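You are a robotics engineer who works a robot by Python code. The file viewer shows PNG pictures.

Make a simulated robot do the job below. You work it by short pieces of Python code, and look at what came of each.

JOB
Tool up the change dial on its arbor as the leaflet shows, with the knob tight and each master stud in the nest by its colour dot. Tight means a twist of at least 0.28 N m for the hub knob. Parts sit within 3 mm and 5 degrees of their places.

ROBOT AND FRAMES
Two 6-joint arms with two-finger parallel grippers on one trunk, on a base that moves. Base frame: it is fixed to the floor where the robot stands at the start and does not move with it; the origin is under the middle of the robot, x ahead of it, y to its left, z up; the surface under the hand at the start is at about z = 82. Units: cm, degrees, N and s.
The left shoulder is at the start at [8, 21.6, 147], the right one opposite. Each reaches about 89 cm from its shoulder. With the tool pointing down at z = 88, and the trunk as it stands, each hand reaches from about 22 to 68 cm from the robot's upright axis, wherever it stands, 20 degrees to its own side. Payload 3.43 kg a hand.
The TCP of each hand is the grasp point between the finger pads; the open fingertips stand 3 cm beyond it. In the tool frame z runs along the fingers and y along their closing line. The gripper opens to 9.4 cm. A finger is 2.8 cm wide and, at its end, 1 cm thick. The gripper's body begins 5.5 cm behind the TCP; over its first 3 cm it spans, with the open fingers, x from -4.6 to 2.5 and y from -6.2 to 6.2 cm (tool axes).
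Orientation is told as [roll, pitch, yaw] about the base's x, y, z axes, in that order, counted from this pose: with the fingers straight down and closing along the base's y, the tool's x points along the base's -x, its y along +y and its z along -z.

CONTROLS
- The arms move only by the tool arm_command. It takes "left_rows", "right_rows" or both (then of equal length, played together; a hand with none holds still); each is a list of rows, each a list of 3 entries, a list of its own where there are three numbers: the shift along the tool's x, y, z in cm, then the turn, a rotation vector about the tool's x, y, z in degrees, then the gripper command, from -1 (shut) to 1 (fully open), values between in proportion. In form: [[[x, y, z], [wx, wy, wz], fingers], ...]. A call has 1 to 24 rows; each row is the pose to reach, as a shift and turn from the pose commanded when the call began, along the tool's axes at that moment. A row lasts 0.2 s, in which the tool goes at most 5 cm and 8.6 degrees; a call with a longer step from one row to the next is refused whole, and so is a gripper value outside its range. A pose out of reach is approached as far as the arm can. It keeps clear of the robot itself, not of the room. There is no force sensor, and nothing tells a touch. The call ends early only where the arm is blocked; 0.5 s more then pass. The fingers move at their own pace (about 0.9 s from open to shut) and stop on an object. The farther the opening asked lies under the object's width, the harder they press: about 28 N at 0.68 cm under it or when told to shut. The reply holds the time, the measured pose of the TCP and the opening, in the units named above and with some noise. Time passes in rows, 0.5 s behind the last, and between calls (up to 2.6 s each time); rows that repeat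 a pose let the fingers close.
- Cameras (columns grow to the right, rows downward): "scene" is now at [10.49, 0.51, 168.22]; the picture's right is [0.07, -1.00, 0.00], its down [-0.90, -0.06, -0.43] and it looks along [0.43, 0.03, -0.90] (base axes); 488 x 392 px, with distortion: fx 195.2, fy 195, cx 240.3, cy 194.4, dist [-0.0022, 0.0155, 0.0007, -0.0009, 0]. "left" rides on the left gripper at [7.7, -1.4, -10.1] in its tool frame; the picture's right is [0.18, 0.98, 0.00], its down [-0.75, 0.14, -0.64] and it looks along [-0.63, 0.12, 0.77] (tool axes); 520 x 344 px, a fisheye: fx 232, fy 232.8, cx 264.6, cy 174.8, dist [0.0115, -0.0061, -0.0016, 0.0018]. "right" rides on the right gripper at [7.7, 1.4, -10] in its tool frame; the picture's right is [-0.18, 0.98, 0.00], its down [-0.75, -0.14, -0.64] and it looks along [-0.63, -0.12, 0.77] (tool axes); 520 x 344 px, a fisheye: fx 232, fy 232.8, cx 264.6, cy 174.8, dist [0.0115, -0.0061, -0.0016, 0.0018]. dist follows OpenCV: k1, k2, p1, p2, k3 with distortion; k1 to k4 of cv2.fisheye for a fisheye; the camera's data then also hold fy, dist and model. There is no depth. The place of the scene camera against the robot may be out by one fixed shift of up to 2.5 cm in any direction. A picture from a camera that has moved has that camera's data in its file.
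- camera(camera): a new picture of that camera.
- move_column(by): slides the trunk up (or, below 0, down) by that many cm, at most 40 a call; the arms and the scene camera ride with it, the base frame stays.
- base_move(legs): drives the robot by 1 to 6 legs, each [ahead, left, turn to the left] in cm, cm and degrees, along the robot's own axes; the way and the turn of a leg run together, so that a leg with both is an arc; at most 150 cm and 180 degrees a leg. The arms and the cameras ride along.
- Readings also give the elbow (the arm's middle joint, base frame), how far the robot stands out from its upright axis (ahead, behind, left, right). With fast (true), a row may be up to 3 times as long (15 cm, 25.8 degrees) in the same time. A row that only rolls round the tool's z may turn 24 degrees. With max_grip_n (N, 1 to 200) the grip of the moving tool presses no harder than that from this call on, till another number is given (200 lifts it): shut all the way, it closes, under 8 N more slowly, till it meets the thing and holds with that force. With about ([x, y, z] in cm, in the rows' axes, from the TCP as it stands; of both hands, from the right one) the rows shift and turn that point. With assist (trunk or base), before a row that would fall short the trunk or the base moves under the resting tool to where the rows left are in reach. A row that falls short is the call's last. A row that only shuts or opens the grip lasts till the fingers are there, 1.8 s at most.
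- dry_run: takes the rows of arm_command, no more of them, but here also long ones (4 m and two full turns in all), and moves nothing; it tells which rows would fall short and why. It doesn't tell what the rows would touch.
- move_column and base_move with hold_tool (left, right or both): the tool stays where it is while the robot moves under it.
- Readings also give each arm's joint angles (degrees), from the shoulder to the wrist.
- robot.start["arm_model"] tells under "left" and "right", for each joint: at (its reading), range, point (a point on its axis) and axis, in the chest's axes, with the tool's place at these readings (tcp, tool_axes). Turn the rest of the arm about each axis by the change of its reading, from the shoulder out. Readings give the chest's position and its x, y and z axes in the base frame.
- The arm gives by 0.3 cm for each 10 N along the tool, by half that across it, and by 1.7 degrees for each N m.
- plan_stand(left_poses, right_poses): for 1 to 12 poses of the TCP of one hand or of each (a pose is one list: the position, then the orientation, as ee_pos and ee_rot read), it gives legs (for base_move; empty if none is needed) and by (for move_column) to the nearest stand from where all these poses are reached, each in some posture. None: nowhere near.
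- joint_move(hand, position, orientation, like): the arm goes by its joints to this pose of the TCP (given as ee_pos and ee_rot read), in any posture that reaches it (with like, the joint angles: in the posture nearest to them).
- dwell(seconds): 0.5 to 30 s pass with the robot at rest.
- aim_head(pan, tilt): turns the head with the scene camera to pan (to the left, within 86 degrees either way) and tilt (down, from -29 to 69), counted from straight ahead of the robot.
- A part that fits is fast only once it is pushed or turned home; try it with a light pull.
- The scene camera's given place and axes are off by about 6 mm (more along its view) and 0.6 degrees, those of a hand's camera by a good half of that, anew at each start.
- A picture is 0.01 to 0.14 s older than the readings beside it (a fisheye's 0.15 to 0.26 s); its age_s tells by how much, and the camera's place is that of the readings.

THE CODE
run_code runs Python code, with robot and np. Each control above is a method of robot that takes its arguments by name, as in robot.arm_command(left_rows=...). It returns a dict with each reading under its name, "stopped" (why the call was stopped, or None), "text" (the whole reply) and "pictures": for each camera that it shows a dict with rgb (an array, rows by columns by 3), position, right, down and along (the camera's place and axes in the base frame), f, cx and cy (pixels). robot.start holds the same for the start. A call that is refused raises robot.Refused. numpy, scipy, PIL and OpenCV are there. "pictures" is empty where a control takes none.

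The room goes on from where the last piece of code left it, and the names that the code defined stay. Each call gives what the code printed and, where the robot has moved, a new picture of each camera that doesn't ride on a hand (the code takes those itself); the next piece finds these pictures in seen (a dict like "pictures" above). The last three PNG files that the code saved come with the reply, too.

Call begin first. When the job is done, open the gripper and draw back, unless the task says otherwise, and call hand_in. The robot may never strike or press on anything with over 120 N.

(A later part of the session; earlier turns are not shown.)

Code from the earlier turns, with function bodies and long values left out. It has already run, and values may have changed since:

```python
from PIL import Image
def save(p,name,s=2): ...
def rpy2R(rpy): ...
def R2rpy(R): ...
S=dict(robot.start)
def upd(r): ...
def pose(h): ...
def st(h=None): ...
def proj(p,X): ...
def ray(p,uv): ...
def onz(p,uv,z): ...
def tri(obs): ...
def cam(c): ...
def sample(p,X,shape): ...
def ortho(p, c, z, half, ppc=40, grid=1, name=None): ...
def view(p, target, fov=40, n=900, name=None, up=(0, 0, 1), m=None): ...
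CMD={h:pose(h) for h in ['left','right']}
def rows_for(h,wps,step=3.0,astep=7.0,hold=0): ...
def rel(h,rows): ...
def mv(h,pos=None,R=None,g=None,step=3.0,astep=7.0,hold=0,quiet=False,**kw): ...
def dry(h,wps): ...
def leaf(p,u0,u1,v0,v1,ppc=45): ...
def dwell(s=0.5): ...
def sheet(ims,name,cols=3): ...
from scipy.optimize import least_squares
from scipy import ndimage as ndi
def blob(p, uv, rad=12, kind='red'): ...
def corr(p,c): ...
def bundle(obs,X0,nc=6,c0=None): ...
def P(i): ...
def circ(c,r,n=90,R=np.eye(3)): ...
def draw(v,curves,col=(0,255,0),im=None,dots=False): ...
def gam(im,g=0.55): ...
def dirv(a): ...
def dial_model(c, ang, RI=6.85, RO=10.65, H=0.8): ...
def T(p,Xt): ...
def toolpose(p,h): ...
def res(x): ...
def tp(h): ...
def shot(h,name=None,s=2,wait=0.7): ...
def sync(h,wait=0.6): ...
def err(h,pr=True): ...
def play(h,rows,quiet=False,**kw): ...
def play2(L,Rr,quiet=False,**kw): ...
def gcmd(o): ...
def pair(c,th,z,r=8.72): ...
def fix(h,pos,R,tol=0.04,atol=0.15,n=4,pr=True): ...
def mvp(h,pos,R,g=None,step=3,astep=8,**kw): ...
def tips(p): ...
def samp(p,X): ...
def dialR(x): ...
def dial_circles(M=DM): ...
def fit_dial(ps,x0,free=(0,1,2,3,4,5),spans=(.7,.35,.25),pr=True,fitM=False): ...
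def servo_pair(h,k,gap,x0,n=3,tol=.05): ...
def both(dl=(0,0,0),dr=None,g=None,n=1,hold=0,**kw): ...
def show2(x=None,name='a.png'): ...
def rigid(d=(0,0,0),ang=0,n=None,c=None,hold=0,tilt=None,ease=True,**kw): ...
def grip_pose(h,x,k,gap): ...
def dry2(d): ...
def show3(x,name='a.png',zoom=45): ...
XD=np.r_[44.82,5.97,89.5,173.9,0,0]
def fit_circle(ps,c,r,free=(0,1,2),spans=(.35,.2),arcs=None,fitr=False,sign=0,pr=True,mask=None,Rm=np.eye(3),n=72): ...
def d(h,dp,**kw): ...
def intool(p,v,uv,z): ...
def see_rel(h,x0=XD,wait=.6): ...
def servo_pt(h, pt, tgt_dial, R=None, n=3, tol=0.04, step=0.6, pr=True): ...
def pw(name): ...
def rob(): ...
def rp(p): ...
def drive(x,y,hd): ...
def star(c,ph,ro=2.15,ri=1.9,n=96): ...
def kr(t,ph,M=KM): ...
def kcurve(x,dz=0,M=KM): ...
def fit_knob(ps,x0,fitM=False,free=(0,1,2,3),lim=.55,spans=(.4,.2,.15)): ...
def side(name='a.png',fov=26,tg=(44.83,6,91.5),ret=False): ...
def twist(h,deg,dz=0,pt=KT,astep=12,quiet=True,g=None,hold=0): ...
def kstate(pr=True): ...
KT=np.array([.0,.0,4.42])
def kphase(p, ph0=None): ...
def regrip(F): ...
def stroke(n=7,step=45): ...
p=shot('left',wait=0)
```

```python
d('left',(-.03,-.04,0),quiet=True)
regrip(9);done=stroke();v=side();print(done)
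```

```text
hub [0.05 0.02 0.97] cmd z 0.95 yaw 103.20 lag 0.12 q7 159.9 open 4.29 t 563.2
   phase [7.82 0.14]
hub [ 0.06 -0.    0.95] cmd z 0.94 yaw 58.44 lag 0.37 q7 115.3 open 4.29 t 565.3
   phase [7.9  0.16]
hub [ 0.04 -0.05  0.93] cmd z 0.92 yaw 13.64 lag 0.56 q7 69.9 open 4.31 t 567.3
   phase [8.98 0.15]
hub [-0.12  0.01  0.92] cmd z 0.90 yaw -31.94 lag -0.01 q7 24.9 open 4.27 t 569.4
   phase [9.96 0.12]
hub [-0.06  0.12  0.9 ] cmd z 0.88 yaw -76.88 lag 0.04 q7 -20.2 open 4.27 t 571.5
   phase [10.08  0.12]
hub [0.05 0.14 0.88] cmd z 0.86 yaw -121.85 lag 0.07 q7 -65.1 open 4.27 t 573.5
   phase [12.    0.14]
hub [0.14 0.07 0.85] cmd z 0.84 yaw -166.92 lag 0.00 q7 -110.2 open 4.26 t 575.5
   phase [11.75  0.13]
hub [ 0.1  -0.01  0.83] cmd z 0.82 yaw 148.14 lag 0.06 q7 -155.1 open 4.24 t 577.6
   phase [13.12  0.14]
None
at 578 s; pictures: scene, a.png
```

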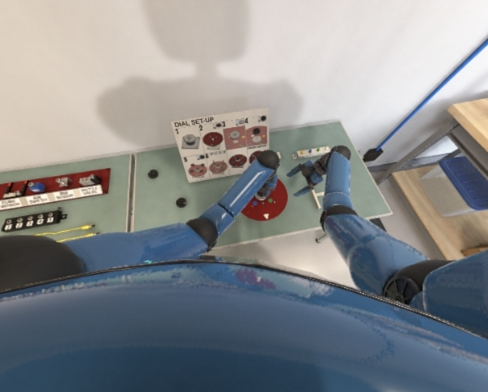

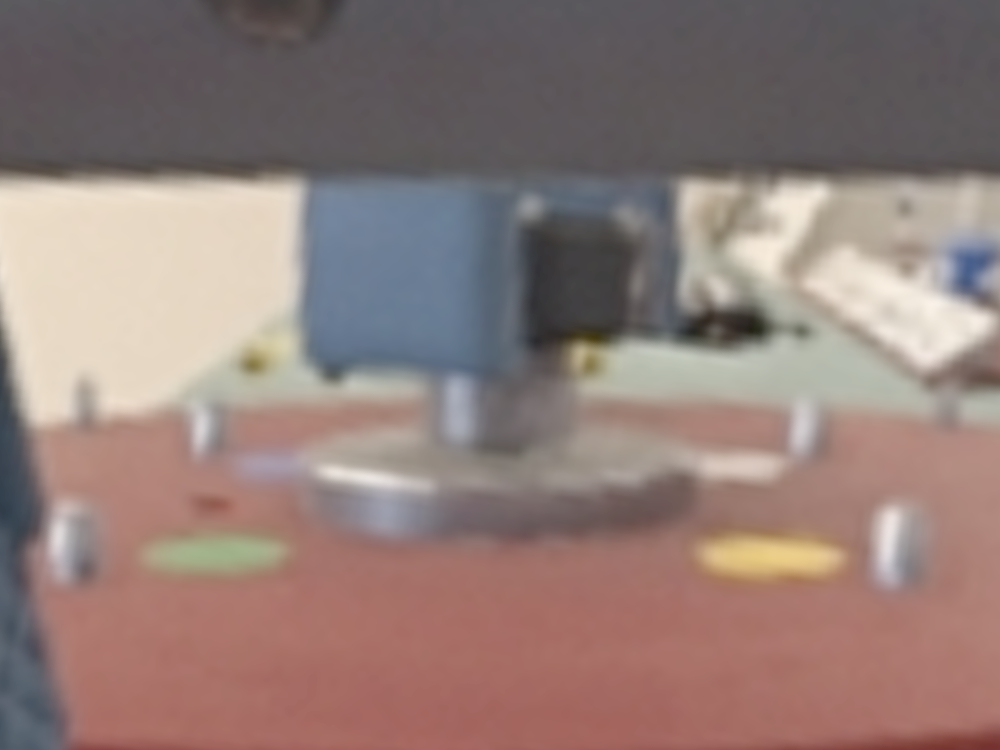

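```python
def stroke2(n=10,step=31):
    p,*_=kstate(False);ph0=kphase(p)[0]
    for i in range(n):
        twist('left',-step,dz=-.15*step/360,astep=6);p,o,yaw,lag=kstate();ph=kphase(p)[0];sl=(ph-ph0+20)%(360/7)-20;ph0=ph;print('   phase %.1f slip %.1f'%(ph,sl))
        if lag>.85 or abs(sl)>5: return True
regrip(9);done=stroke2();v=side();print(done)
```

```text
hub [0.05 0.02 0.78] cmd z 0.82 yaw 103.46 lag 0.39 q7 160.1 open 4.3 t 586.7
   phase [6.54 0.12]
hub [ 0.06 -0.    0.77] cmd z 0.81 yaw 72.22 lag 0.15 q7 129.0 open 4.3 t 589.3
   phase 6.4 slip -0.1
hub [ 0.05 -0.02  0.76] cmd z 0.80 yaw 41.34 lag 0.27 q7 98.1 open 4.3 t 591.3
   phase 5.9 slip -0.6
hub [-0.   -0.06  0.78] cmd z 0.78 yaw 10.20 lag 0.12 q7 66.9 open 4.3 t 593.5
   phase 7.0 slip 1.2
hub [-0.05 -0.04  0.76] cmd z 0.77 yaw -21.06 lag -0.14 q7 35.8 open 4.3 t 595.5
   phase 5.6 slip -1.4
hub [-0.14  0.12  0.74] cmd z 0.76 yaw -51.82 lag 0.11 q7 4.9 open 4.25 t 597.8
   phase 10.6 slip 5.0
True
at 598 s; pictures: scene, a.png
```

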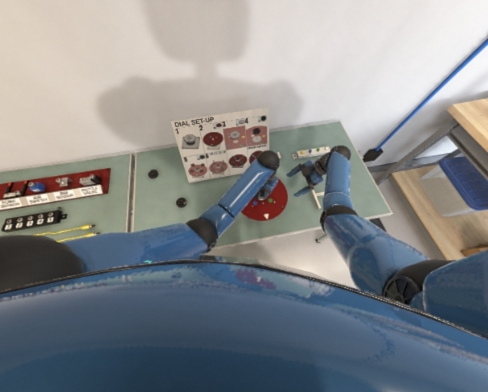

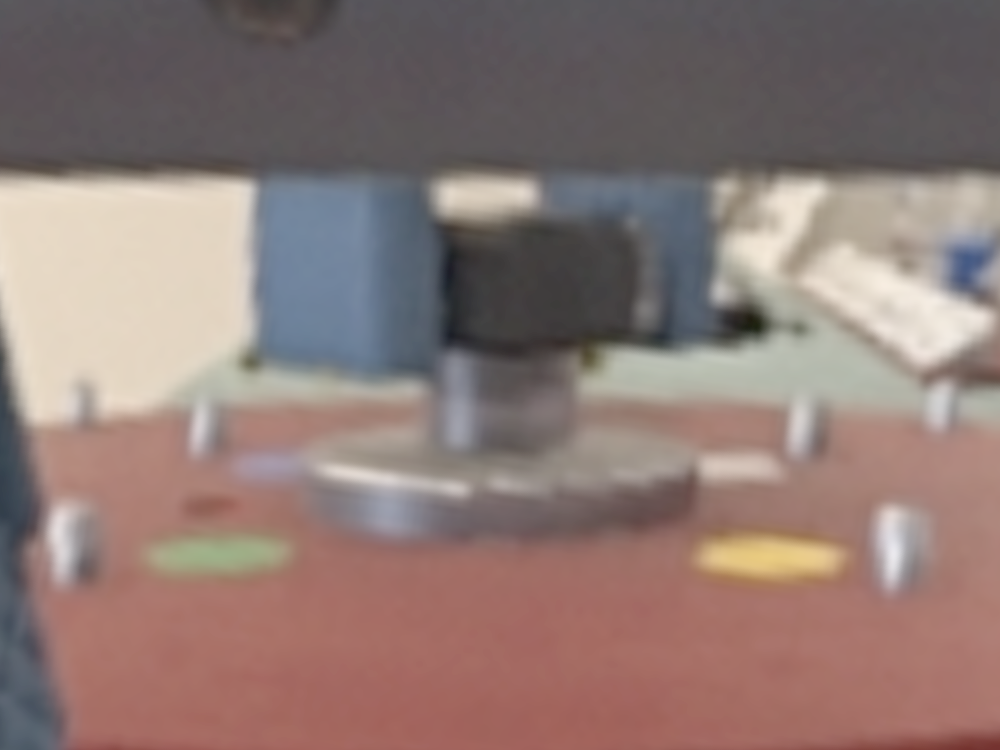

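```python
def stroke2(n=10,step=31,feed=True):
    p,*_=kstate(False);ph0=kphase(p)[0]
    for i in range(n):
        twist('left',-step,dz=-.15*step/360*feed,astep=5);p,o,yaw,lag=kstate();ph=kphase(p)[0];sl=(ph-ph0+20)%(360/7)-20;ph0=ph;print('   phase %.1f slip %.1f'%(ph,sl))
        if lag>.85 or abs(sl)>max(6,.5*step): return True
done=stroke2(11,15);v=side();print(done)
```

```text
hub [-0.11  0.16  0.73] cmd z 0.75 yaw -66.71 lag 0.21 q7 -10.0 open 4.23 t 599.8
   phase 10.3 slip -0.3
hub [-0.05  0.19  0.73] cmd z 0.75 yaw -81.84 lag 0.09 q7 -25.2 open 4.23 t 601.3
   phase 10.5 slip 0.2
hub [-0.01  0.21  0.71] cmd z 0.74 yaw -97.01 lag -0.09 q7 -40.3 open 4.24 t 602.7
   phase 12.4 slip 1.9
hub [0.06 0.21 0.71] cmd z 0.73 yaw -111.70 lag 0.22 q7 -55.0 open 4.24 t 604.1
   phase 12.5 slip 0.1
hub [0.11 0.19 0.71] cmd z 0.73 yaw -126.71 lag 0.22 q7 -70.0 open 4.26 t 605.6
   phase 12.2 slip -0.3
hub [0.15 0.15 0.68] cmd z 0.72 yaw -141.63 lag 0.29 q7 -85.0 open 4.27 t 607.1
   phase 12.8 slip 0.6
hub [0.18 0.11 0.68] cmd z 0.71 yaw -156.61 lag 0.31 q7 -99.9 open 4.28 t 608.5
   phase 13.0 slip 0.3
hub [0.18 0.06 0.67] cmd z 0.71 yaw -171.77 lag 0.15 q7 -115.1 open 4.27 t 610.0
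   phase 13.2 slip 0.2
hub [0.15 0.03 0.67] cmd z 0.70 yaw 172.99 lag -0.09 q7 -130.2 open 4.29 t 611.5
   phase 12.8 slip -0.4
hub [0.12 0.01 0.66] cmd z 0.70 yaw 158.19 lag 0.11 q7 -145.0 open 4.25 t 612.9
   phase 13.5 slip 0.7
hub [ 0.1  -0.02  0.66] cmd z 0.69 yaw 143.12 lag 0.04 q7 -160.2 open 4.25 t 614.4
   phase 13.7 slip 0.2
None
at 614 s; pictures: scene, a.png
```

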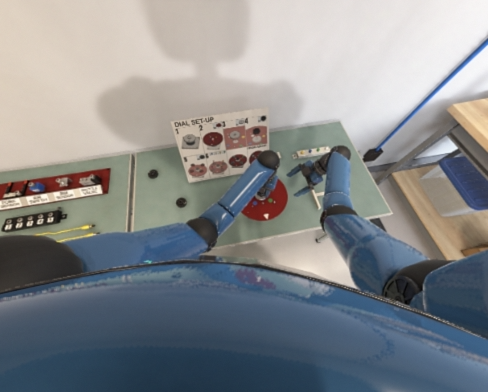

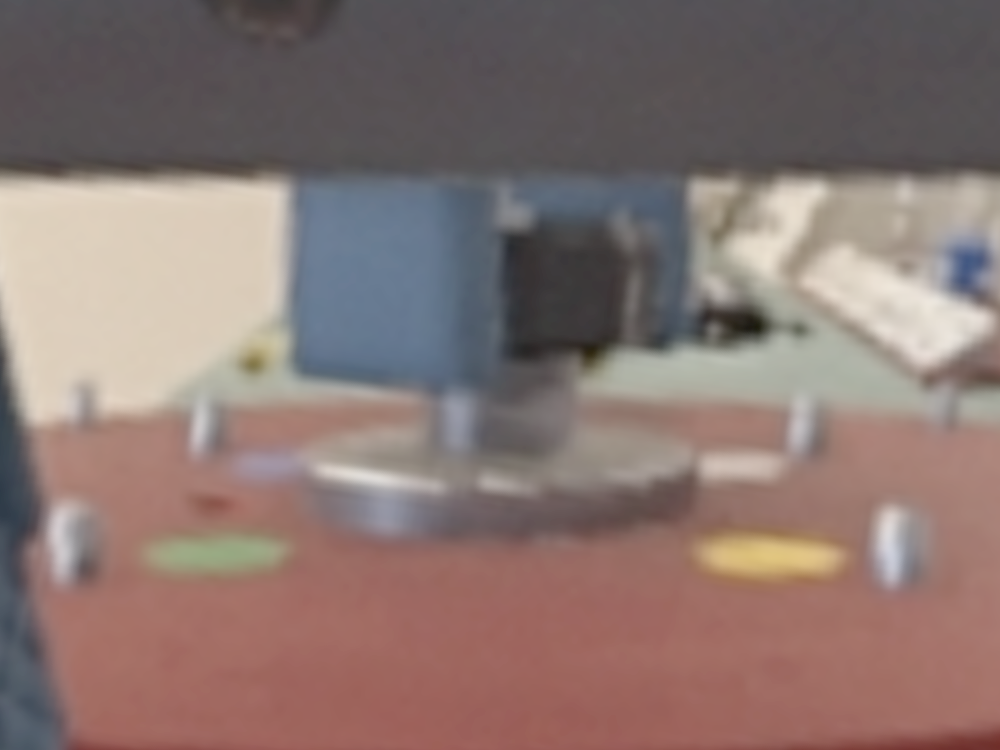

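```python
regrip(9);done=stroke2(15,20);v=side();print(done)
```

```text
hub [ 0.05 -0.01  0.62] cmd z 0.69 yaw 103.33 lag 0.16 q7 160.1 open 4.34 t 624.0
   phase [1.64 0.14]
hub [ 0.05 -0.03  0.61] cmd z 0.68 yaw 83.35 lag 0.17 q7 140.1 open 4.34 t 626.2
   phase 1.6 slip -1.1
hub [ 0.05 -0.03  0.6 ] cmd z 0.67 yaw 63.22 lag 0.04 q7 120.1 open 4.34 t 627.9
   phase 2.3 slip 0.7
hub [ 0.02 -0.04  0.58] cmd z 0.66 yaw 43.40 lag 0.22 q7 100.2 open 4.34 t 629.6
   phase 1.8 slip -0.5
hub [-0.01 -0.07  0.57] cmd z 0.66 yaw 23.50 lag 0.32 q7 80.2 open 4.34 t 631.2
   phase 2.5 slip 0.7
hub [-0.06 -0.05  0.58] cmd z 0.65 yaw 3.51 lag 0.33 q7 60.4 open 4.34 t 632.8
   phase 2.8 slip 0.3
hub [-0.07 -0.03  0.57] cmd z 0.64 yaw -16.61 lag 0.21 q7 40.3 open 4.34 t 634.5
   phase 1.5 slip -1.3
hub [-0.07  0.02  0.57] cmd z 0.63 yaw -36.50 lag 0.32 q7 20.2 open 4.33 t 636.1
   phase 3.3 slip 1.8
hub [-0.08  0.06  0.54] cmd z 0.62 yaw -56.67 lag 0.15 q7 0.1 open 4.34 t 637.7
   phase 3.3 slip -0.0
hub [-0.06  0.1   0.54] cmd z 0.61 yaw -76.49 lag 0.34 q7 -19.9 open 4.33 t 639.4
   phase 4.0 slip 0.7
hub [-0.02  0.15  0.53] cmd z 0.61 yaw -96.54 lag 0.28 q7 -39.9 open 4.33 t 641.2
   phase 5.3 slip 1.3
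hub [0.02 0.1  0.52] cmd z 0.60 yaw -116.47 lag 0.35 q7 -59.7 open 4.27 t 643.0
   phase 14.6 slip 9.3
hub [0.03 0.05 0.49] cmd z 0.59 yaw -136.13 lag 0.70 q7 -79.5 open 4.3 t 644.7
   phase 19.0 slip 4.4
hub [0.01 0.03 0.47] cmd z 0.58 yaw -156.71 lag 0.11 q7 -100.1 open 4.24 t 646.6
   phase 38.5 slip 19.6
True
at 647 s; pictures: scene, a.png
```

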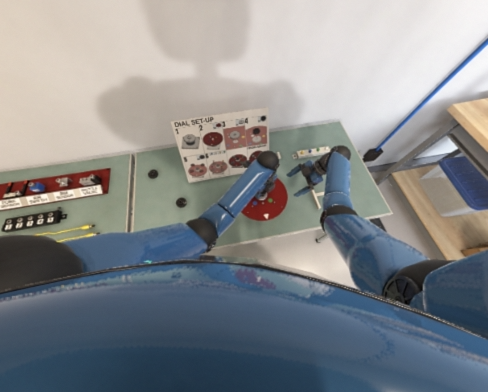

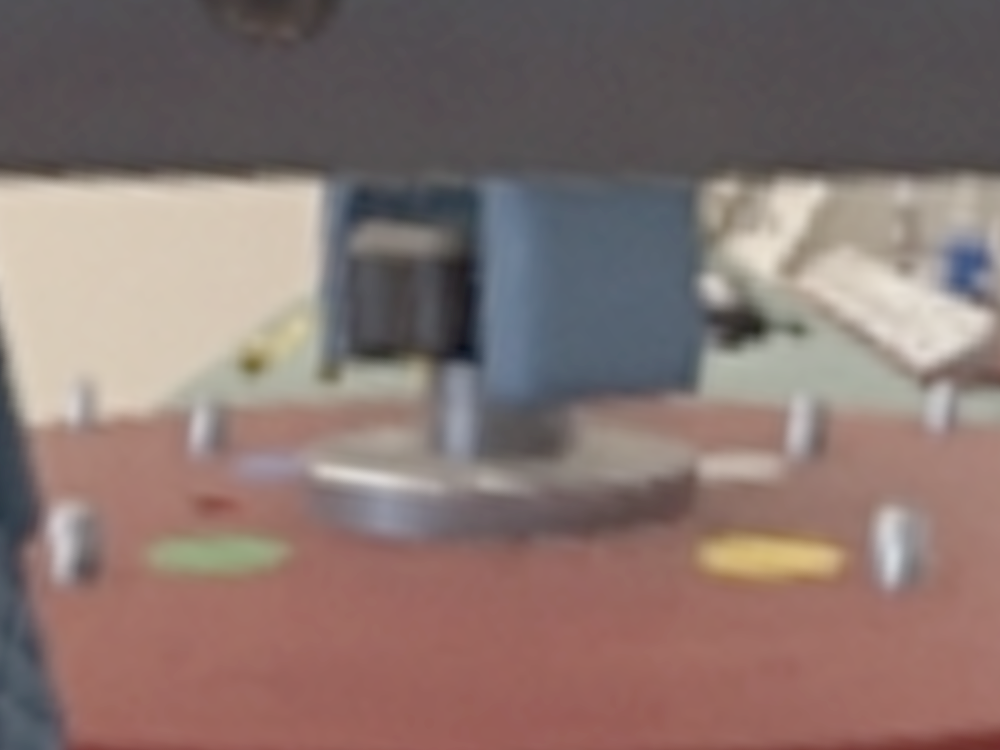

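```python
mv('left',g=gcmd(5.8),hold=3,quiet=True)
twist('left',3*360/7+6,astep=20);twist('left',-3,astep=3);kstate();twist('left',-3,astep=3);p,o,yaw,lag0=kstate()
mv('left',g=gcmd(4.8),hold=1,quiet=True);mv('left',g=-1,hold=7,quiet=True,max_grip_n=18)
p,o,yaw,lag=kstate();ph=kphase(p)[0];print('phase',ph,'abs',ph+yaw)
LOG=[]
for i in range(10):
    twist('left',-3,astep=1.5);p,o,yaw,lag=kstate();ph=kphase(p)[0];print('   phase %.1f abs %.1f  twist %.2f Nm'%(ph,ph+yaw,(lag-lag0)/1.7));LOG.append((ph+yaw,lag))
    if lag-lag0>.85: break
```

```text
hub [-0.22 -0.05  0.5 ] cmd z 0.58 yaw 0.67 lag 0.21 q7 57.5 open 5.76 t 651.3
hub [-0.2  -0.07  0.54] cmd z 0.58 yaw -2.36 lag 0.17 q7 54.4 open 5.76 t 652.4
hub [-0.23 -0.03  0.52] cmd z 0.58 yaw -2.51 lag 0.03 q7 54.4 open 4.23 t 656.1
phase 40.056475774312354 abs 37.54463767368799
hub [-0.23 -0.02  0.52] cmd z 0.58 yaw -5.26 lag 0.28 q7 51.6 open 4.23 t 657.5
   phase 40.2 abs 34.9  twist 0.06 Nm
hub [-0.23 -0.    0.52] cmd z 0.58 yaw -7.94 lag 0.59 q7 48.9 open 4.23 t 658.6
   phase 41.1 abs 33.2  twist 0.25 Nm
hub [-0.24  0.01  0.52] cmd z 0.58 yaw -10.85 lag 0.69 q7 46.0 open 4.23 t 659.7
   phase 42.1 abs 31.2  twist 0.30 Nm
hub [-0.24  0.01  0.53] cmd z 0.58 yaw -13.98 lag 0.56 q7 42.9 open 4.23 t 660.9
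   phase 42.1 abs 28.1  twist 0.23 Nm
hub [-0.23  0.03  0.53] cmd z 0.58 yaw -16.87 lag 0.67 q7 40.0 open 4.23 t 662.0
   phase 42.1 abs 25.3  twist 0.29 Nm
hub [-0.24  0.04  0.52] cmd z 0.58 yaw -19.94 lag 0.59 q7 37.0 open 4.23 t 663.2
   phase 42.7 abs 22.7  twist 0.25 Nm
hub [-0.25  0.06  0.53] cmd z 0.58 yaw -22.73 lag 0.81 q7 34.1 open 4.23 t 664.4
   phase 43.4 abs 20.7  twist 0.37 Nm
hub [-0.25  0.08  0.53] cmd z 0.58 yaw -25.62 lag 0.92 q7 31.2 open 4.23 t 665.5
   phase 44.8 abs 19.2  twist 0.44 Nm
hub [-0.25  0.1   0.53] cmd z 0.58 yaw -28.57 lag 0.96 q7 28.3 open 4.23 t 666.6
   phase 44.0 abs 15.4  twist 0.46 Nm
hub [-0.25  0.11  0.53] cmd z 0.58 yaw -31.69 lag 0.85 q7 25.3 open 4.23 t 667.7
   phase 45.6 abs 13.9  twist 0.40 Nm
at 668 s; pictures: scene
```

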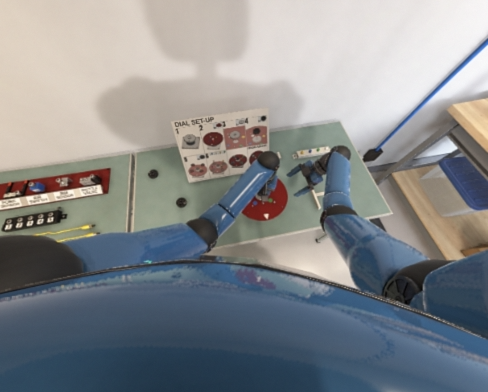

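```python
for i in range(5):
    twist('left',-3,astep=1.5);p,o,yaw,lag=kstate();ph=kphase(p)[0];print('   phase %.1f abs %.1f  twist %.2f Nm'%(ph,(ph+yaw),(lag-lag0)/1.7));LOG.append((ph+yaw,lag))
    if lag-lag0>.95: break
mv('left',g=gcmd(5.8),hold=4,quiet=True);p,o,yaw,lag=kstate();ph=kphase(p)[0];print('   phase %.1f abs %.1f'%(ph,ph+yaw))
twist('left',-3,astep=1.5);kstate()
v=side()
```

```text
hub [-0.25  0.14  0.53] cmd z 0.58 yaw -34.51 lag 1.02 q7 22.3 open 4.22 t 668.9
   phase 46.2 abs 11.7  twist 0.50 Nm
hub [-0.24  0.15  0.53] cmd z 0.58 yaw -37.53 lag 1.00 q7 19.1 open 4.26 t 670.2
   phase 45.3 abs 7.8  twist 0.49 Nm
hub [-0.23  0.16  0.52] cmd z 0.58 yaw -40.45 lag 1.09 q7 16.1 open 4.25 t 671.4
   phase 46.4 abs 6.0  twist 0.54 Nm
hub [-0.22  0.18  0.52] cmd z 0.58 yaw -43.23 lag 1.31 q7 13.3 open 4.26 t 672.6
   phase 44.1 abs 0.9  twist 0.67 Nm
hub [-0.24  0.06  0.48] cmd z 0.58 yaw -44.51 lag 0.03 q7 12.3 open 5.74 t 674.7
   phase 42.2 abs -2.4
hub [-0.21  0.01  0.54] cmd z 0.58 yaw -47.13 lag 0.41 q7 9.5 open 5.74 t 676.0
at 676 s; pictures: scene, a.png
```

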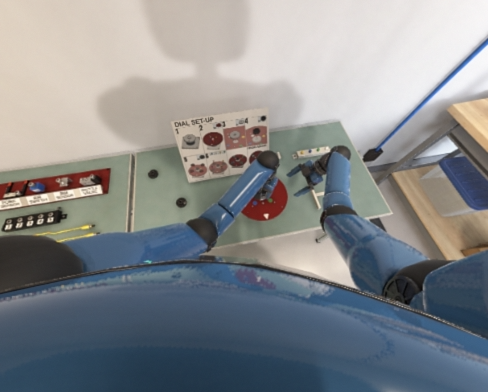

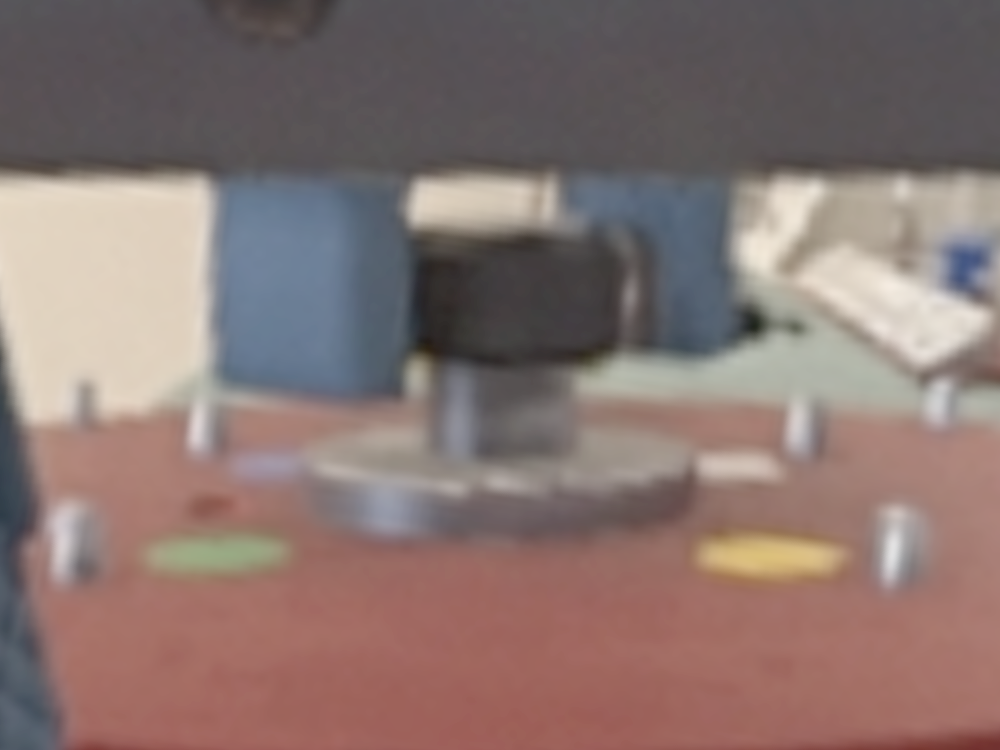

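```python
d('left',(0,0,5),step=1,g=gcmd(5.8),max_grip_n=200)
sync('right');mv('right',(44,-17,101),(0,-25,60),astep=8)
sync('left');mv('left',(46,28,98),(0,0,0),g=1,astep=8)
idn=[]
for pos,rr in [((49,28.5,89),(0,0,0)),((45,32,89),(0,0,90)),((45,31,87.5),(0,-35,-90)),((45,25.5,89),(0,0,-90)),((44,29,88),(0,-30,0))]:
    if rr==(0,-35,-90): mv('left',(45,32,91),(0,0,0),astep=8,quiet=True)
    mv('left',pos,rr,astep=8);idn.append(shot('left')['id'])
print(idn)
V=[view(P(i),(45.3,28.4,83),fov=28,n=600) for i in idn]
sheet([gam(v['rgb'],.5) for v in V],'a.png',3)
```

```text
left tcp [44.54  5.98 99.46] [ -0.42   0.1  -47.15] err [-0.11 -0.06 -0.05] rerr [-0.06  0.46  0.39] open 5.74
right tcp [ 43.94 -16.88 100.95] [ -0.15 -25.12  60.08] err [-0.06  0.12 -0.05] rerr [ 0.03 -0.17  0.02] open 9.39
left tcp [46.13 27.92 98.09] [-0.03 -0.17 -0.07] err [ 0.13 -0.08  0.09] rerr [-0.03 -0.17 -0.07] open 9.35
left tcp [49.24 28.44 89.33] [ 0.1  -0.28 -0.21] err [ 0.24 -0.06  0.33] rerr [ 0.1  -0.28 -0.21] open 9.35
left tcp [45.29 32.03 89.15] [-0.28 -0.33 89.73] err [0.29 0.03 0.15] rerr [ 0.33 -0.28 -0.27] open 9.35
left tcp [45.26 31.07 87.65] [  0.34 -34.9  -90.59] err [0.26 0.07 0.15] rerr [ 0.1  -0.28 -0.39] open 9.35
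left tcp [45.19 25.6  89.21] [  0.53   0.47 -90.41] err [0.19 0.1  0.21] rerr [ 0.47 -0.53 -0.41] open 9.35
left tcp [44.01 28.95 88.11] [  0.21 -30.41  -0.18] err [ 0.01 -0.05  0.11] rerr [ 0.18 -0.41 -0.07] open 9.35
[268, 269, 270, 271, 272]
at 699 s; pictures: scene, a.png
```

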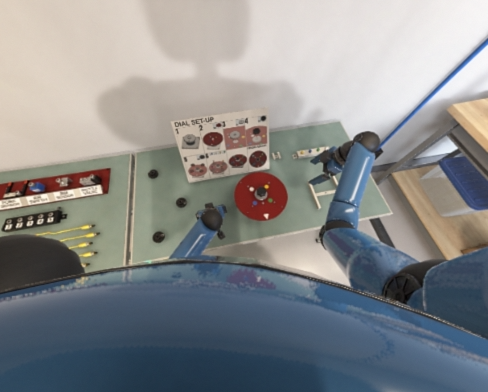

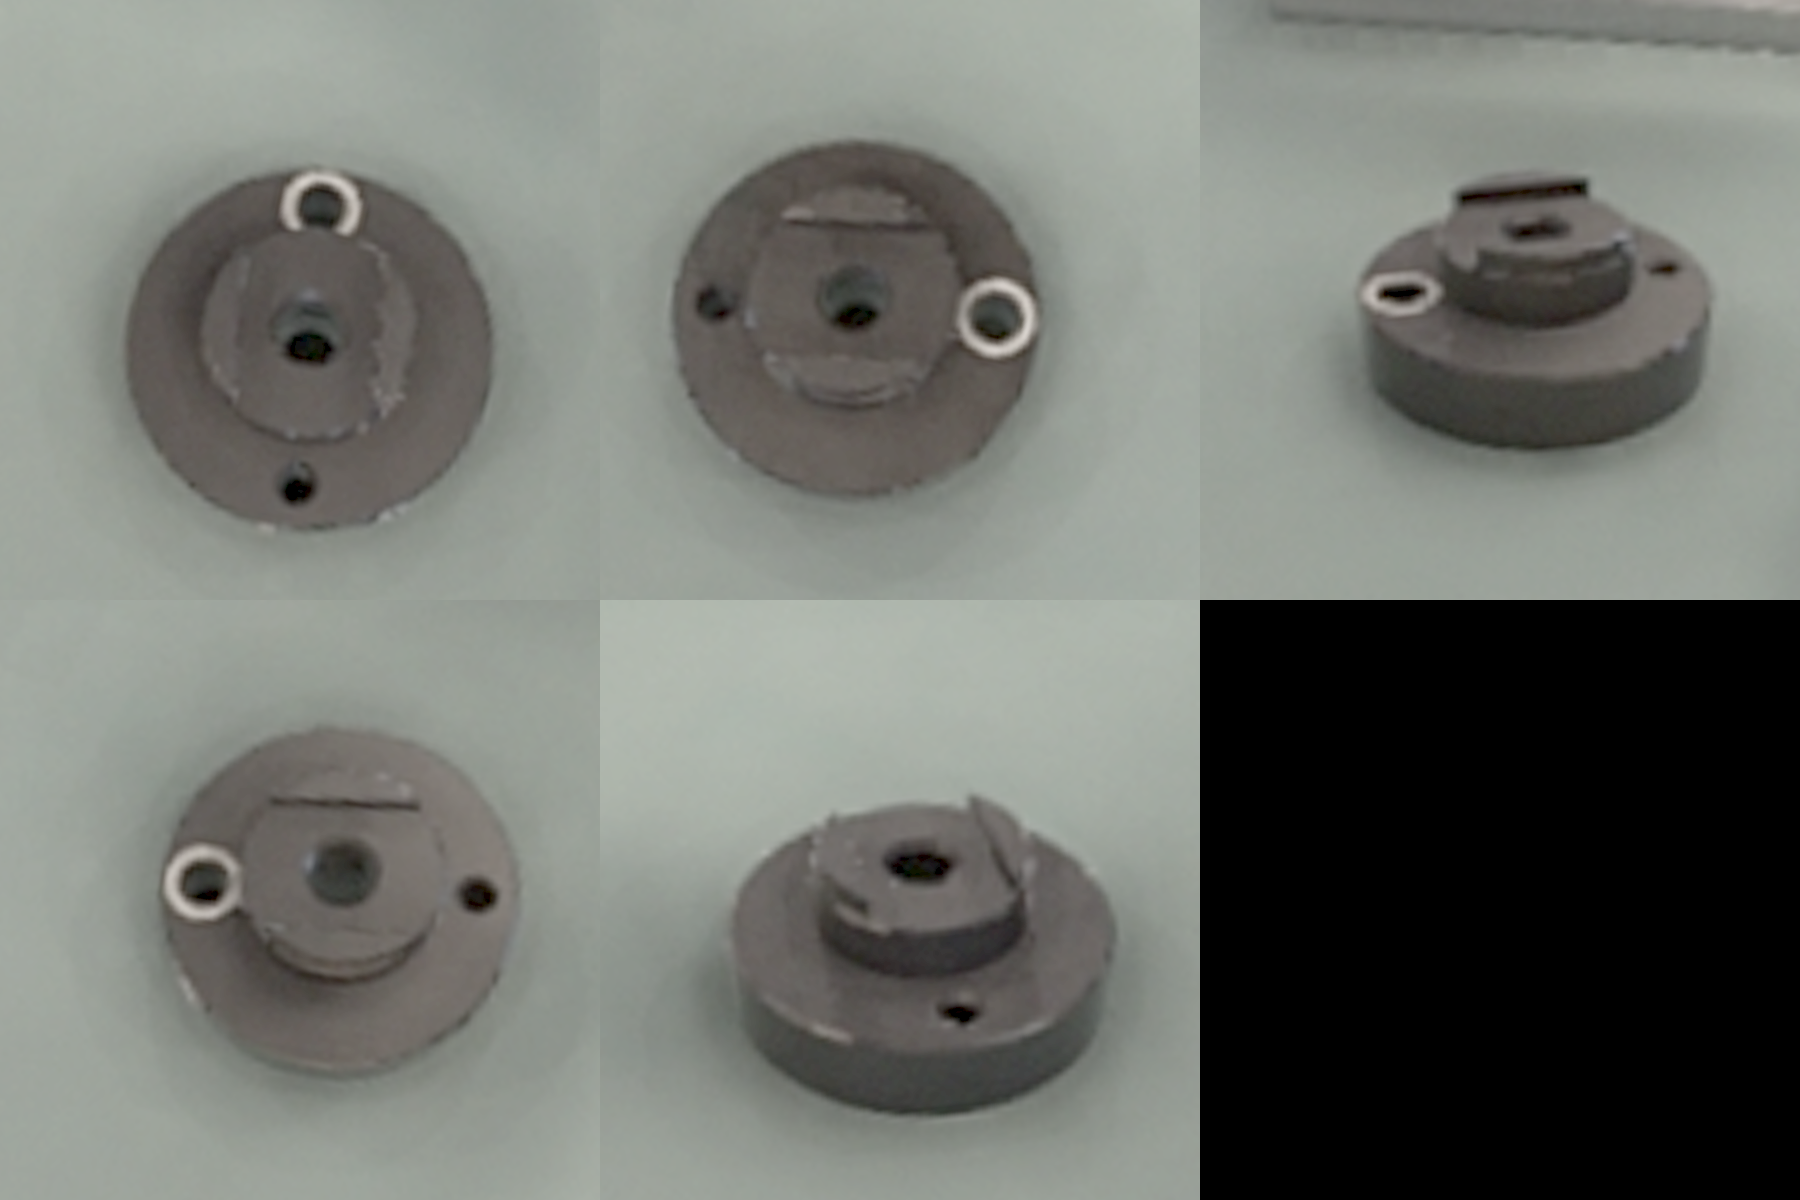

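```python
ring,e=tri([(V[0],(321,208)),(V[1],(397,318)),(V[2],(201,293)),(V[3],(203,282))]);print(ring,e)
sm,e=tri([(V[0],(297,484)),(V[1],(114,302)),(V[2],(463,267)),(V[3],(479,294)),(V[4],(359,410))]);print(sm,e,np.linalg.norm(sm-ring))
ce,e=tri([(V[0],(305,330)),(V[1],(252,299)),(V[2],(338,227)),(V[3],(340,273)),(V[4],(317,263))]);print(ce,e)
NM=dict(R=2.5,H=1.2,s=1.9,ro=.55,ri=.38,rs=.28)
def ncirc(M): return [(np.zeros(3),M['R']),(np.array([0,0,-M['H']]),M['R']),(np.array([M['s'],0,0]),M['ro']),(np.array([M['s'],0,0]),M['ri']),(np.array([-M['s'],0,0]),M['rs'])]
def ncurves(x,M=NM):
    Q=dialR(x);return [circ(x[:3]+Q@c,r,120 if r>1 else 36,Q) for c,r in ncirc(M)]+[circ(x[:3]+Q@[0,0,.8],.5,36,Q)]
def fit_nest(ps,x0,fitM=False,free=(0,1,2,3),spans=(1,.6,.5),lim=0.0,pr=True,use=(0,1,2,3,4)):
    xs=[np.r_[x0,0,0][:6].astype(float) for p in ps];M=dict(NM);free=list(free);keys=list(M)
    for sp in spans:
        E=[]
        for p,x in zip(ps,xs):
            Q=dialR(x);vd=x[:3]-p['position'];vd[2]=0;vd/=np.linalg.norm(vd);e=[]
            for j,(c,r) in enumerate(ncirc(M)):
                if j not in use: continue
                span=(.35 if j<2 else .17)*sp;n=90 if j<2 else 24;u=np.linspace(-span,span,21)
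                dd=np.stack([dirv(t) for t in np.arange(n)*360/n]);Xp=(c+dd[:,None,:]*(r+u)[None,:,None])@Q.T+x[:3]
                col,uv=samp(p,Xp);g=ndi.gaussian_filter1d(col[...,1],1.2,axis=1,order=1,mode='nearest')*(1,1,-1,1,1)[j]
                for k in range(n):
                    cc=(Q@dd[k])@vd
                    if j==0 and cc<lim or j==1 and cc>-max(lim,.3): continue
                    if j<2 and (col[k,-3:,2].mean()>1.15*col[k,-3:,1].mean() or col[k,:,1].max()-col[k,:3,1].mean()<25): continue
                    if j==0 and dd[k,0]>.96: continue
                    if j==2 and dd[k,0]>.6: continue
                    i=np.argmax(g[k])
                    if i<1 or i>19 or g[k,i]<=0.15: continue
                    f=.5*(g[k,i-1]-g[k,i+1])/(g[k,i-1]-2*g[k,i]+g[k,i+1]);e.append(np.r_[ray(p,uv[k,i]+f*(uv[k,i+1]-uv[k,i]))[0],j])
            E.append(np.array(e))
        nf=len(free)
        def res(y):
            MM=dict(zip(keys,y[-6:])) if fitM else M;cs=ncirc(MM);C=np.array([c[0] for c in cs]);Rr=np.array([c[1] for c in cs]);out=[]
            for j,(p,e) in enumerate(zip(ps,E)):
                x=xs[j].copy();x[free]=y[nf*j:nf*j+nf];Q=dialR(x);J=e[:,3].astype(int);o=(p['position']-x[:3])@Q-C[J];dv=e[:,:3]@Q
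                q=o-dv*(o[:,2]/dv[:,2])[:,None];out.append(np.hypot(q[:,0],q[:,1])-Rr[J])
            return np.concatenate(out)
        s=least_squares(res,np.r_[np.concatenate([x[free] for x in xs]),[M[k] for k in keys] if fitM else []],loss='cauchy',f_scale=.025)
        for j in range(len(ps)): xs[j][free]=s.x[nf*j:nf*j+nf]
        if fitM: M=dict(zip(keys,s.x[-6:]))
    if pr: print('nest',np.array(xs)[:,:4],{k:round(float(v),3) for k,v in M.items()} if fitM else '','n',[np.bincount(e[:,3].astype(int),minlength=5).tolist() for e in E],'med %.3f'%np.median(np.abs(s.fun)))
    return xs,M
c0=(ring+sm)/2;a0=np.degrees(np.arctan2(*(ring-sm)[1::-1]))
ns,M=fit_nest([P(i) for i in idn],np.r_[c0,a0],True,(0,1,3))
ims=[]
for v,x in zip(V,ns): v=dict(v,rgb=gam(v['rgb'],.5));ims.append(draw(v,ncurves(x,M),dots=True))
sheet(ims,'a.png',3)
```

```text
[46.63 28.63 83.12] [array([ 0.6, -2. ]), array([ 0.2, -1.7]), array([1.2, 1.9]), array([ 1.2, -2.3])]
[42.99 27.47 83.16] [array([-0.8, -4. ]), array([ 2.2, -3. ]), array([ 3. , -0.2]), array([ 0. , -2.2]), array([4.1, 3.2])] 3.8255593270788317
[44.8  28.08 83.95] [array([ 2.5, -3.9]), array([ 2.3, -9.3]), array([0.2, 2.9]), array([ 3.5, -4. ]), array([5.1, 2.3])]
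nest [[44.78 28.04 83.14 17.9 ]
 [44.81 28.01 83.14 18.34]
 [44.83 28.06 83.14 16.68]
 [44.81 28.09 83.14 17.65]
 [44.85 28.08 83.14 16.05]] {'R': 2.484, 'H': 1.123, 's': 1.915, 'ro': 0.536, 'ri': 0.366, 'rs': 0.264} n [[36, 36, 15, 24, 24], [43, 36, 17, 24, 24], [29, 36, 17, 24, 24], [37, 20, 17, 24, 24], [32, 34, 16, 5, 24]] med 0.017
at 699 s; pictures: a.png
```

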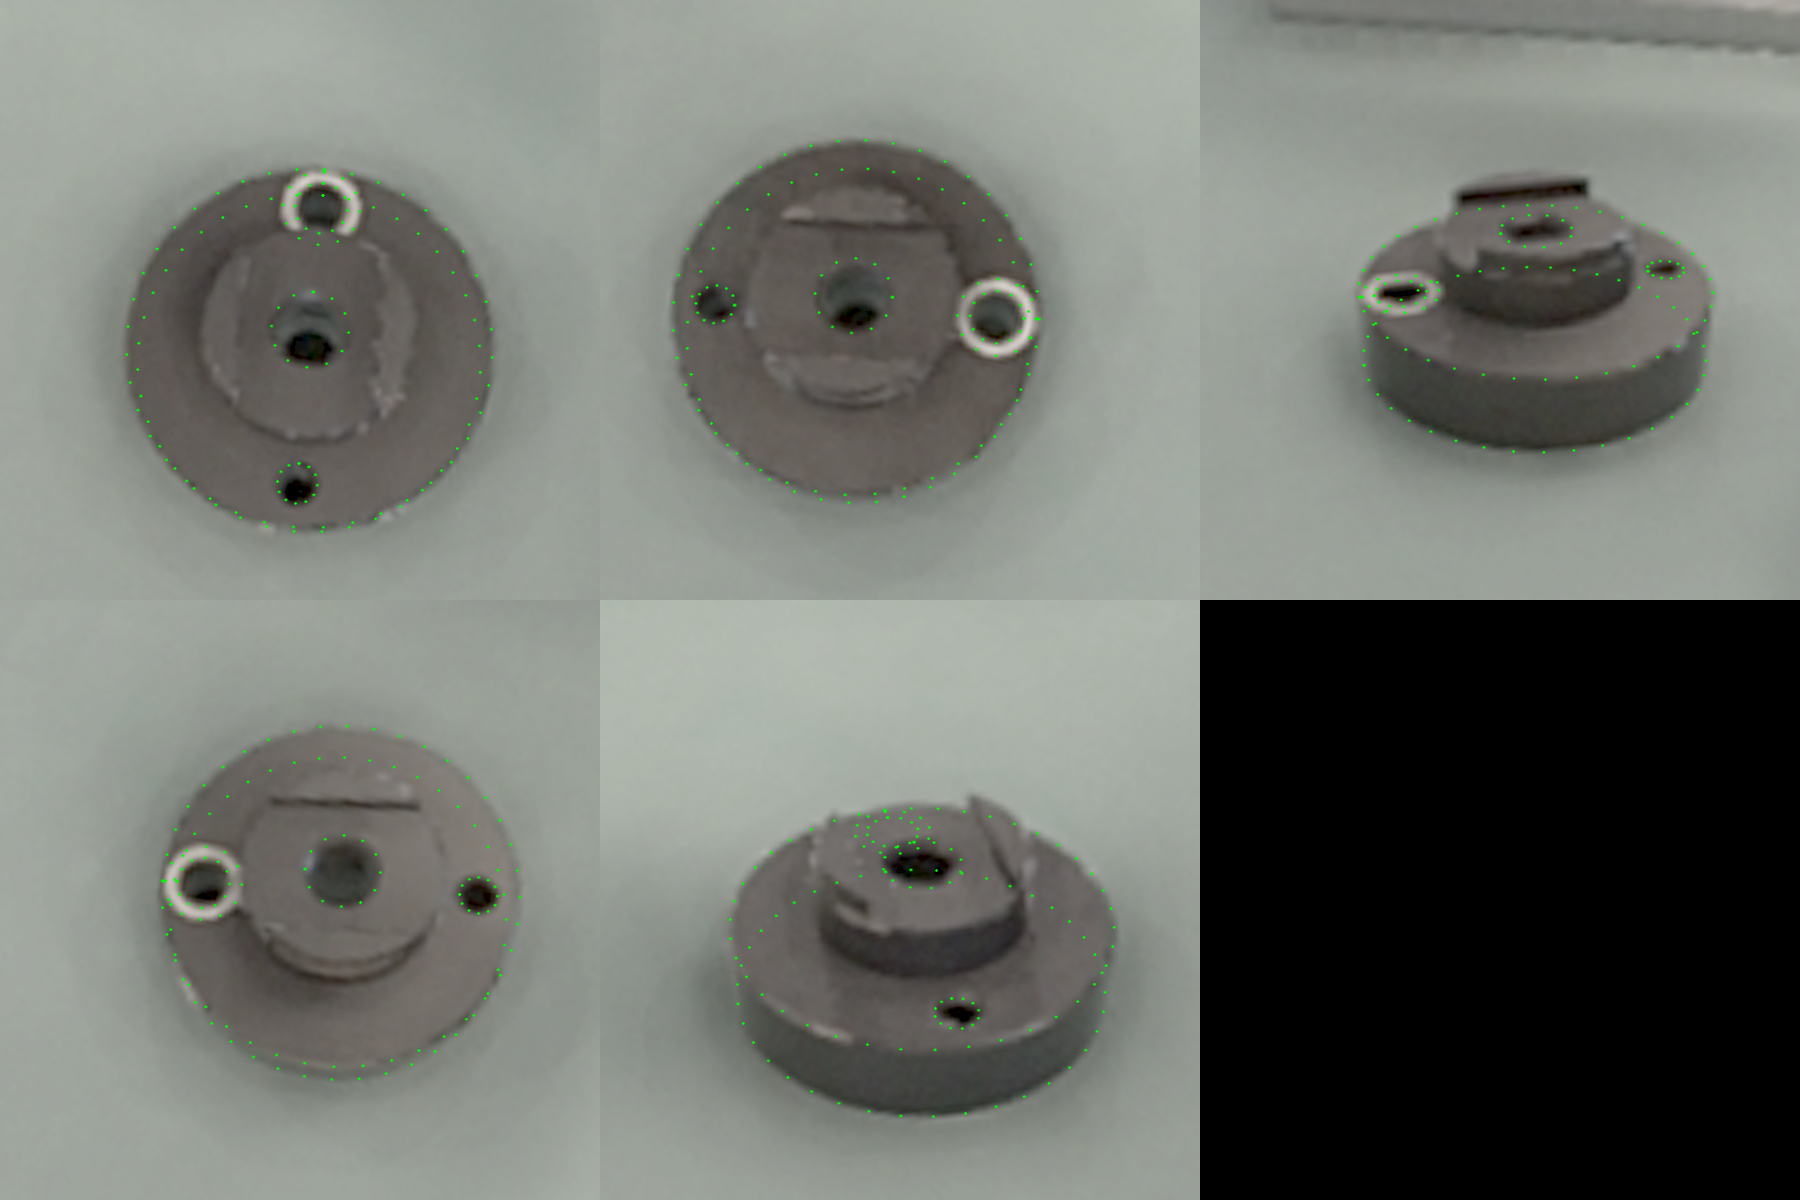

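```python
NM.update(R=2.49,H=1.14,s=1.91,ro=.536,ri=.366,rs=.264)
def nshow(p,x,name=None,fov=40,extra=[]):
    v=view(p,x[:3],fov=fov,n=700);v['rgb']=gam(v['rgb'],.55);im=draw(v,ncurves(x),dots=True)
    if extra: im=draw(v,extra,(255,255,0),im,dots=True)
    if name: Image.fromarray(im).save(name)
    return im
def pick_nest(x,sgn,h='left'):
    # sgn=+1: ring toward the tool's +y
    x=np.r_[x,0,0][:6];R=rpy2R((0,0,x[3]-90*sgn));ims=[]
    mv(h,x[:3]+[0,0,5.5],R,g=gcmd(6.8),astep=8,quiet=True)
    for dz in (4.2,3.0):
        p=shot(h);CMD[h]=(p['tcp'],p['R']);x=fit_nest([p],x,free=(0,1,3),lim=.3)[0][0];x1=fit_nest([p],x,lim=.3,pr=False)[0][0]
        print('   in tool',p['R'].T@(x[:3]-p['tcp']),'free z',p['R'].T@(x1[:3]-p['tcp']));R=rpy2R((0,0,x[3]-90*sgn))
        mv(h,x[:3]+[0,0,dz],R,step=.8,quiet=True)
    p=shot(h);CMD[h]=(p['tcp'],p['R']);x=fit_nest([p],x,lim=.3)[0][0];print('   in tool',p['R'].T@(x[:3]-p['tcp']));ims.append(nshow(p,x))
    mv(h,x[:3]+[0,0,2.02],R,step=.5,quiet=True)
    mv(h,g=gcmd(5.6),hold=1,quiet=True);mv(h,g=-1,hold=5,quiet=True)
    d(h,(0,0,3),step=.7,quiet=True)
    p=shot(h);x=fit_nest([p],np.r_[T(p,[0,0,2.02])[0],x[3]],lim=.4)[0][0];nt=p['R'].T@(x[:3]-p['tcp']);na=(x[3]-R2rpy(p['R'])[2]+180)%360-180
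    print('held',nt,na,'open',S[h+'_opening']);ims.append(nshow(p,x));sheet(ims,'a.png',2)
    return nt,na
nt,na=pick_nest([44.81,28.05,83.14,17.7],1)
```

```text
nest [[44.75 28.14 83.14 17.22]]  n [[33, 20, 17, 24, 24]] med 0.019
   in tool [ 0.07 -0.24  5.69] free z [ 0.03 -0.24  5.78]
nest [[44.71 28.08 83.14 17.29]]  n [[33, 18, 16, 24, 24]] med 0.022
   in tool [-0.06 -0.08  4.21] free z [-0.1  -0.06  4.3 ]
nest [[44.8  28.06 83.03 17.28]]  n [[33, 10, 14, 24, 24]] med 0.021
   in tool [-0.07  0.02  3.08]
nest [[44.75 28.08 85.94 16.63]]  n [[30, 20, 16, 24, 24]] med 0.018
held [0.05 0.03 2.02] 89.60353104746616 open 4.94
at 711 s; pictures: scene, a.png
```

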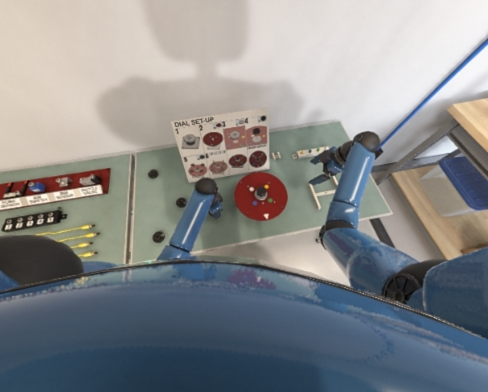

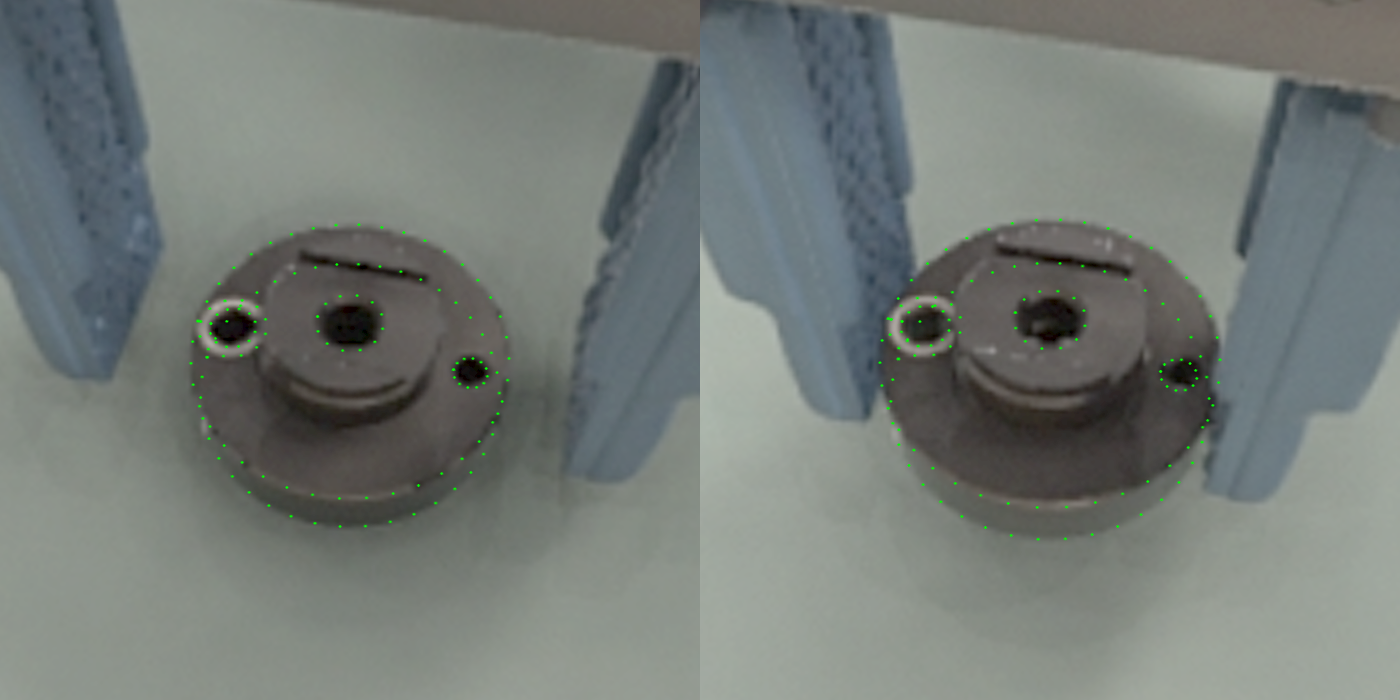

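```python
RP=8.8
def dowel_curves(x):
    Q=dialR(x);cur=[]
    for k in range(4):
        dd=Q@dirv(45+90*k)
        cur+=[circ(x[:3]+(RP-1.9)*dd,.3,24),circ(x[:3]+(RP-1.9)*dd+[0,0,.95],.2,18),circ(x[:3]+(RP+1.9)*dd,.22,24),circ(x[:3]+(RP+1.9)*dd+[0,0,.95],.13,12)]
    return cur
def nest_off(h,k,nt,na,pr=True):
    p,x=see_rel(h);th=x[3]+45+90*k;c=x[:3]+RP*dirv(th);e=T(p,nt)[0]-c;ea=(R2rpy(p['R'])[2]+na-(th+180)+180)%360-180
    if pr: print('  nest off radial %.3f tang %.3f height %.3f angle %.2f'%(e@dirv(th),e@dirv(th+90),e[2],ea),'tilt',R2rpy(p['R'])[:2])
    return p,x,c,th,e,ea
def servo_nest(h,k,nt,na,z,n=3,tol=.035,step=.6):
    for i in range(n+1):
        p,x,c,th,e,ea=nest_off(h,k,nt,na)
        if (np.abs(e[:2]).max()<tol and abs(e[2]-z)<.12 and abs(ea)<.5) or i==n: break
        R=rpy2R((0,0,th+180-na));mv(h,c+[0,0,z]-R@nt,R,step=step,quiet=True)
    return p,x,c
def over(h,k,nt,na):
    th=XD[3]+45+90*k;R=rpy2R((0,0,th+180-na));c=XD[:3]+RP*dirv(th)
    mv(h,np.r_[CMD[h][0][:2],99.5],quiet=True);mv(h,np.r_[c[:2],99.5],R,astep=8)
    p,x,c=servo_nest(h,k,nt,na,7.5,1,step=1.5)
    v=view(p,c+[0,0,1],fov=50,n=900);v['rgb']=gam(v['rgb'],.65);Image.fromarray(draw(v,dowel_curves(x),dots=True)).save('a.png')
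over('left',0,nt,na)
p,x,c=servo_nest('left',0,nt,na,2.5,step=1.2)
v=view(p,c+[0,0,1],fov=50,n=900);v['rgb']=gam(v['rgb'],.6);Image.fromarray(draw(v,dowel_curves(x),dots=True)).save('b.png')
```

```text
left tcp [37.8   0.22 99.34] [ -0.32   0.3  -50.89] err [-0.17 -0.23 -0.16] rerr [ 0.03  0.44 -0.18] open 4.94
  nest off radial 0.185 tang 0.182 height 7.701 angle -0.09 tilt [-0.21  0.27]
  nest off radial -0.013 tang -0.051 height 7.490 angle -0.14 tilt [ 0.09 -0.13]
  nest off radial -0.007 tang -0.049 height 7.496 angle -0.14 tilt [ 0.09 -0.13]
  nest off radial -0.065 tang -0.159 height 2.573 angle -0.24 tilt [ 0.01 -0.2 ]
  nest off radial 0.041 tang 0.011 height 2.512 angle 0.26 tilt [0.5  0.07]
at 720 s; pictures: scene, a.png, b.png
```

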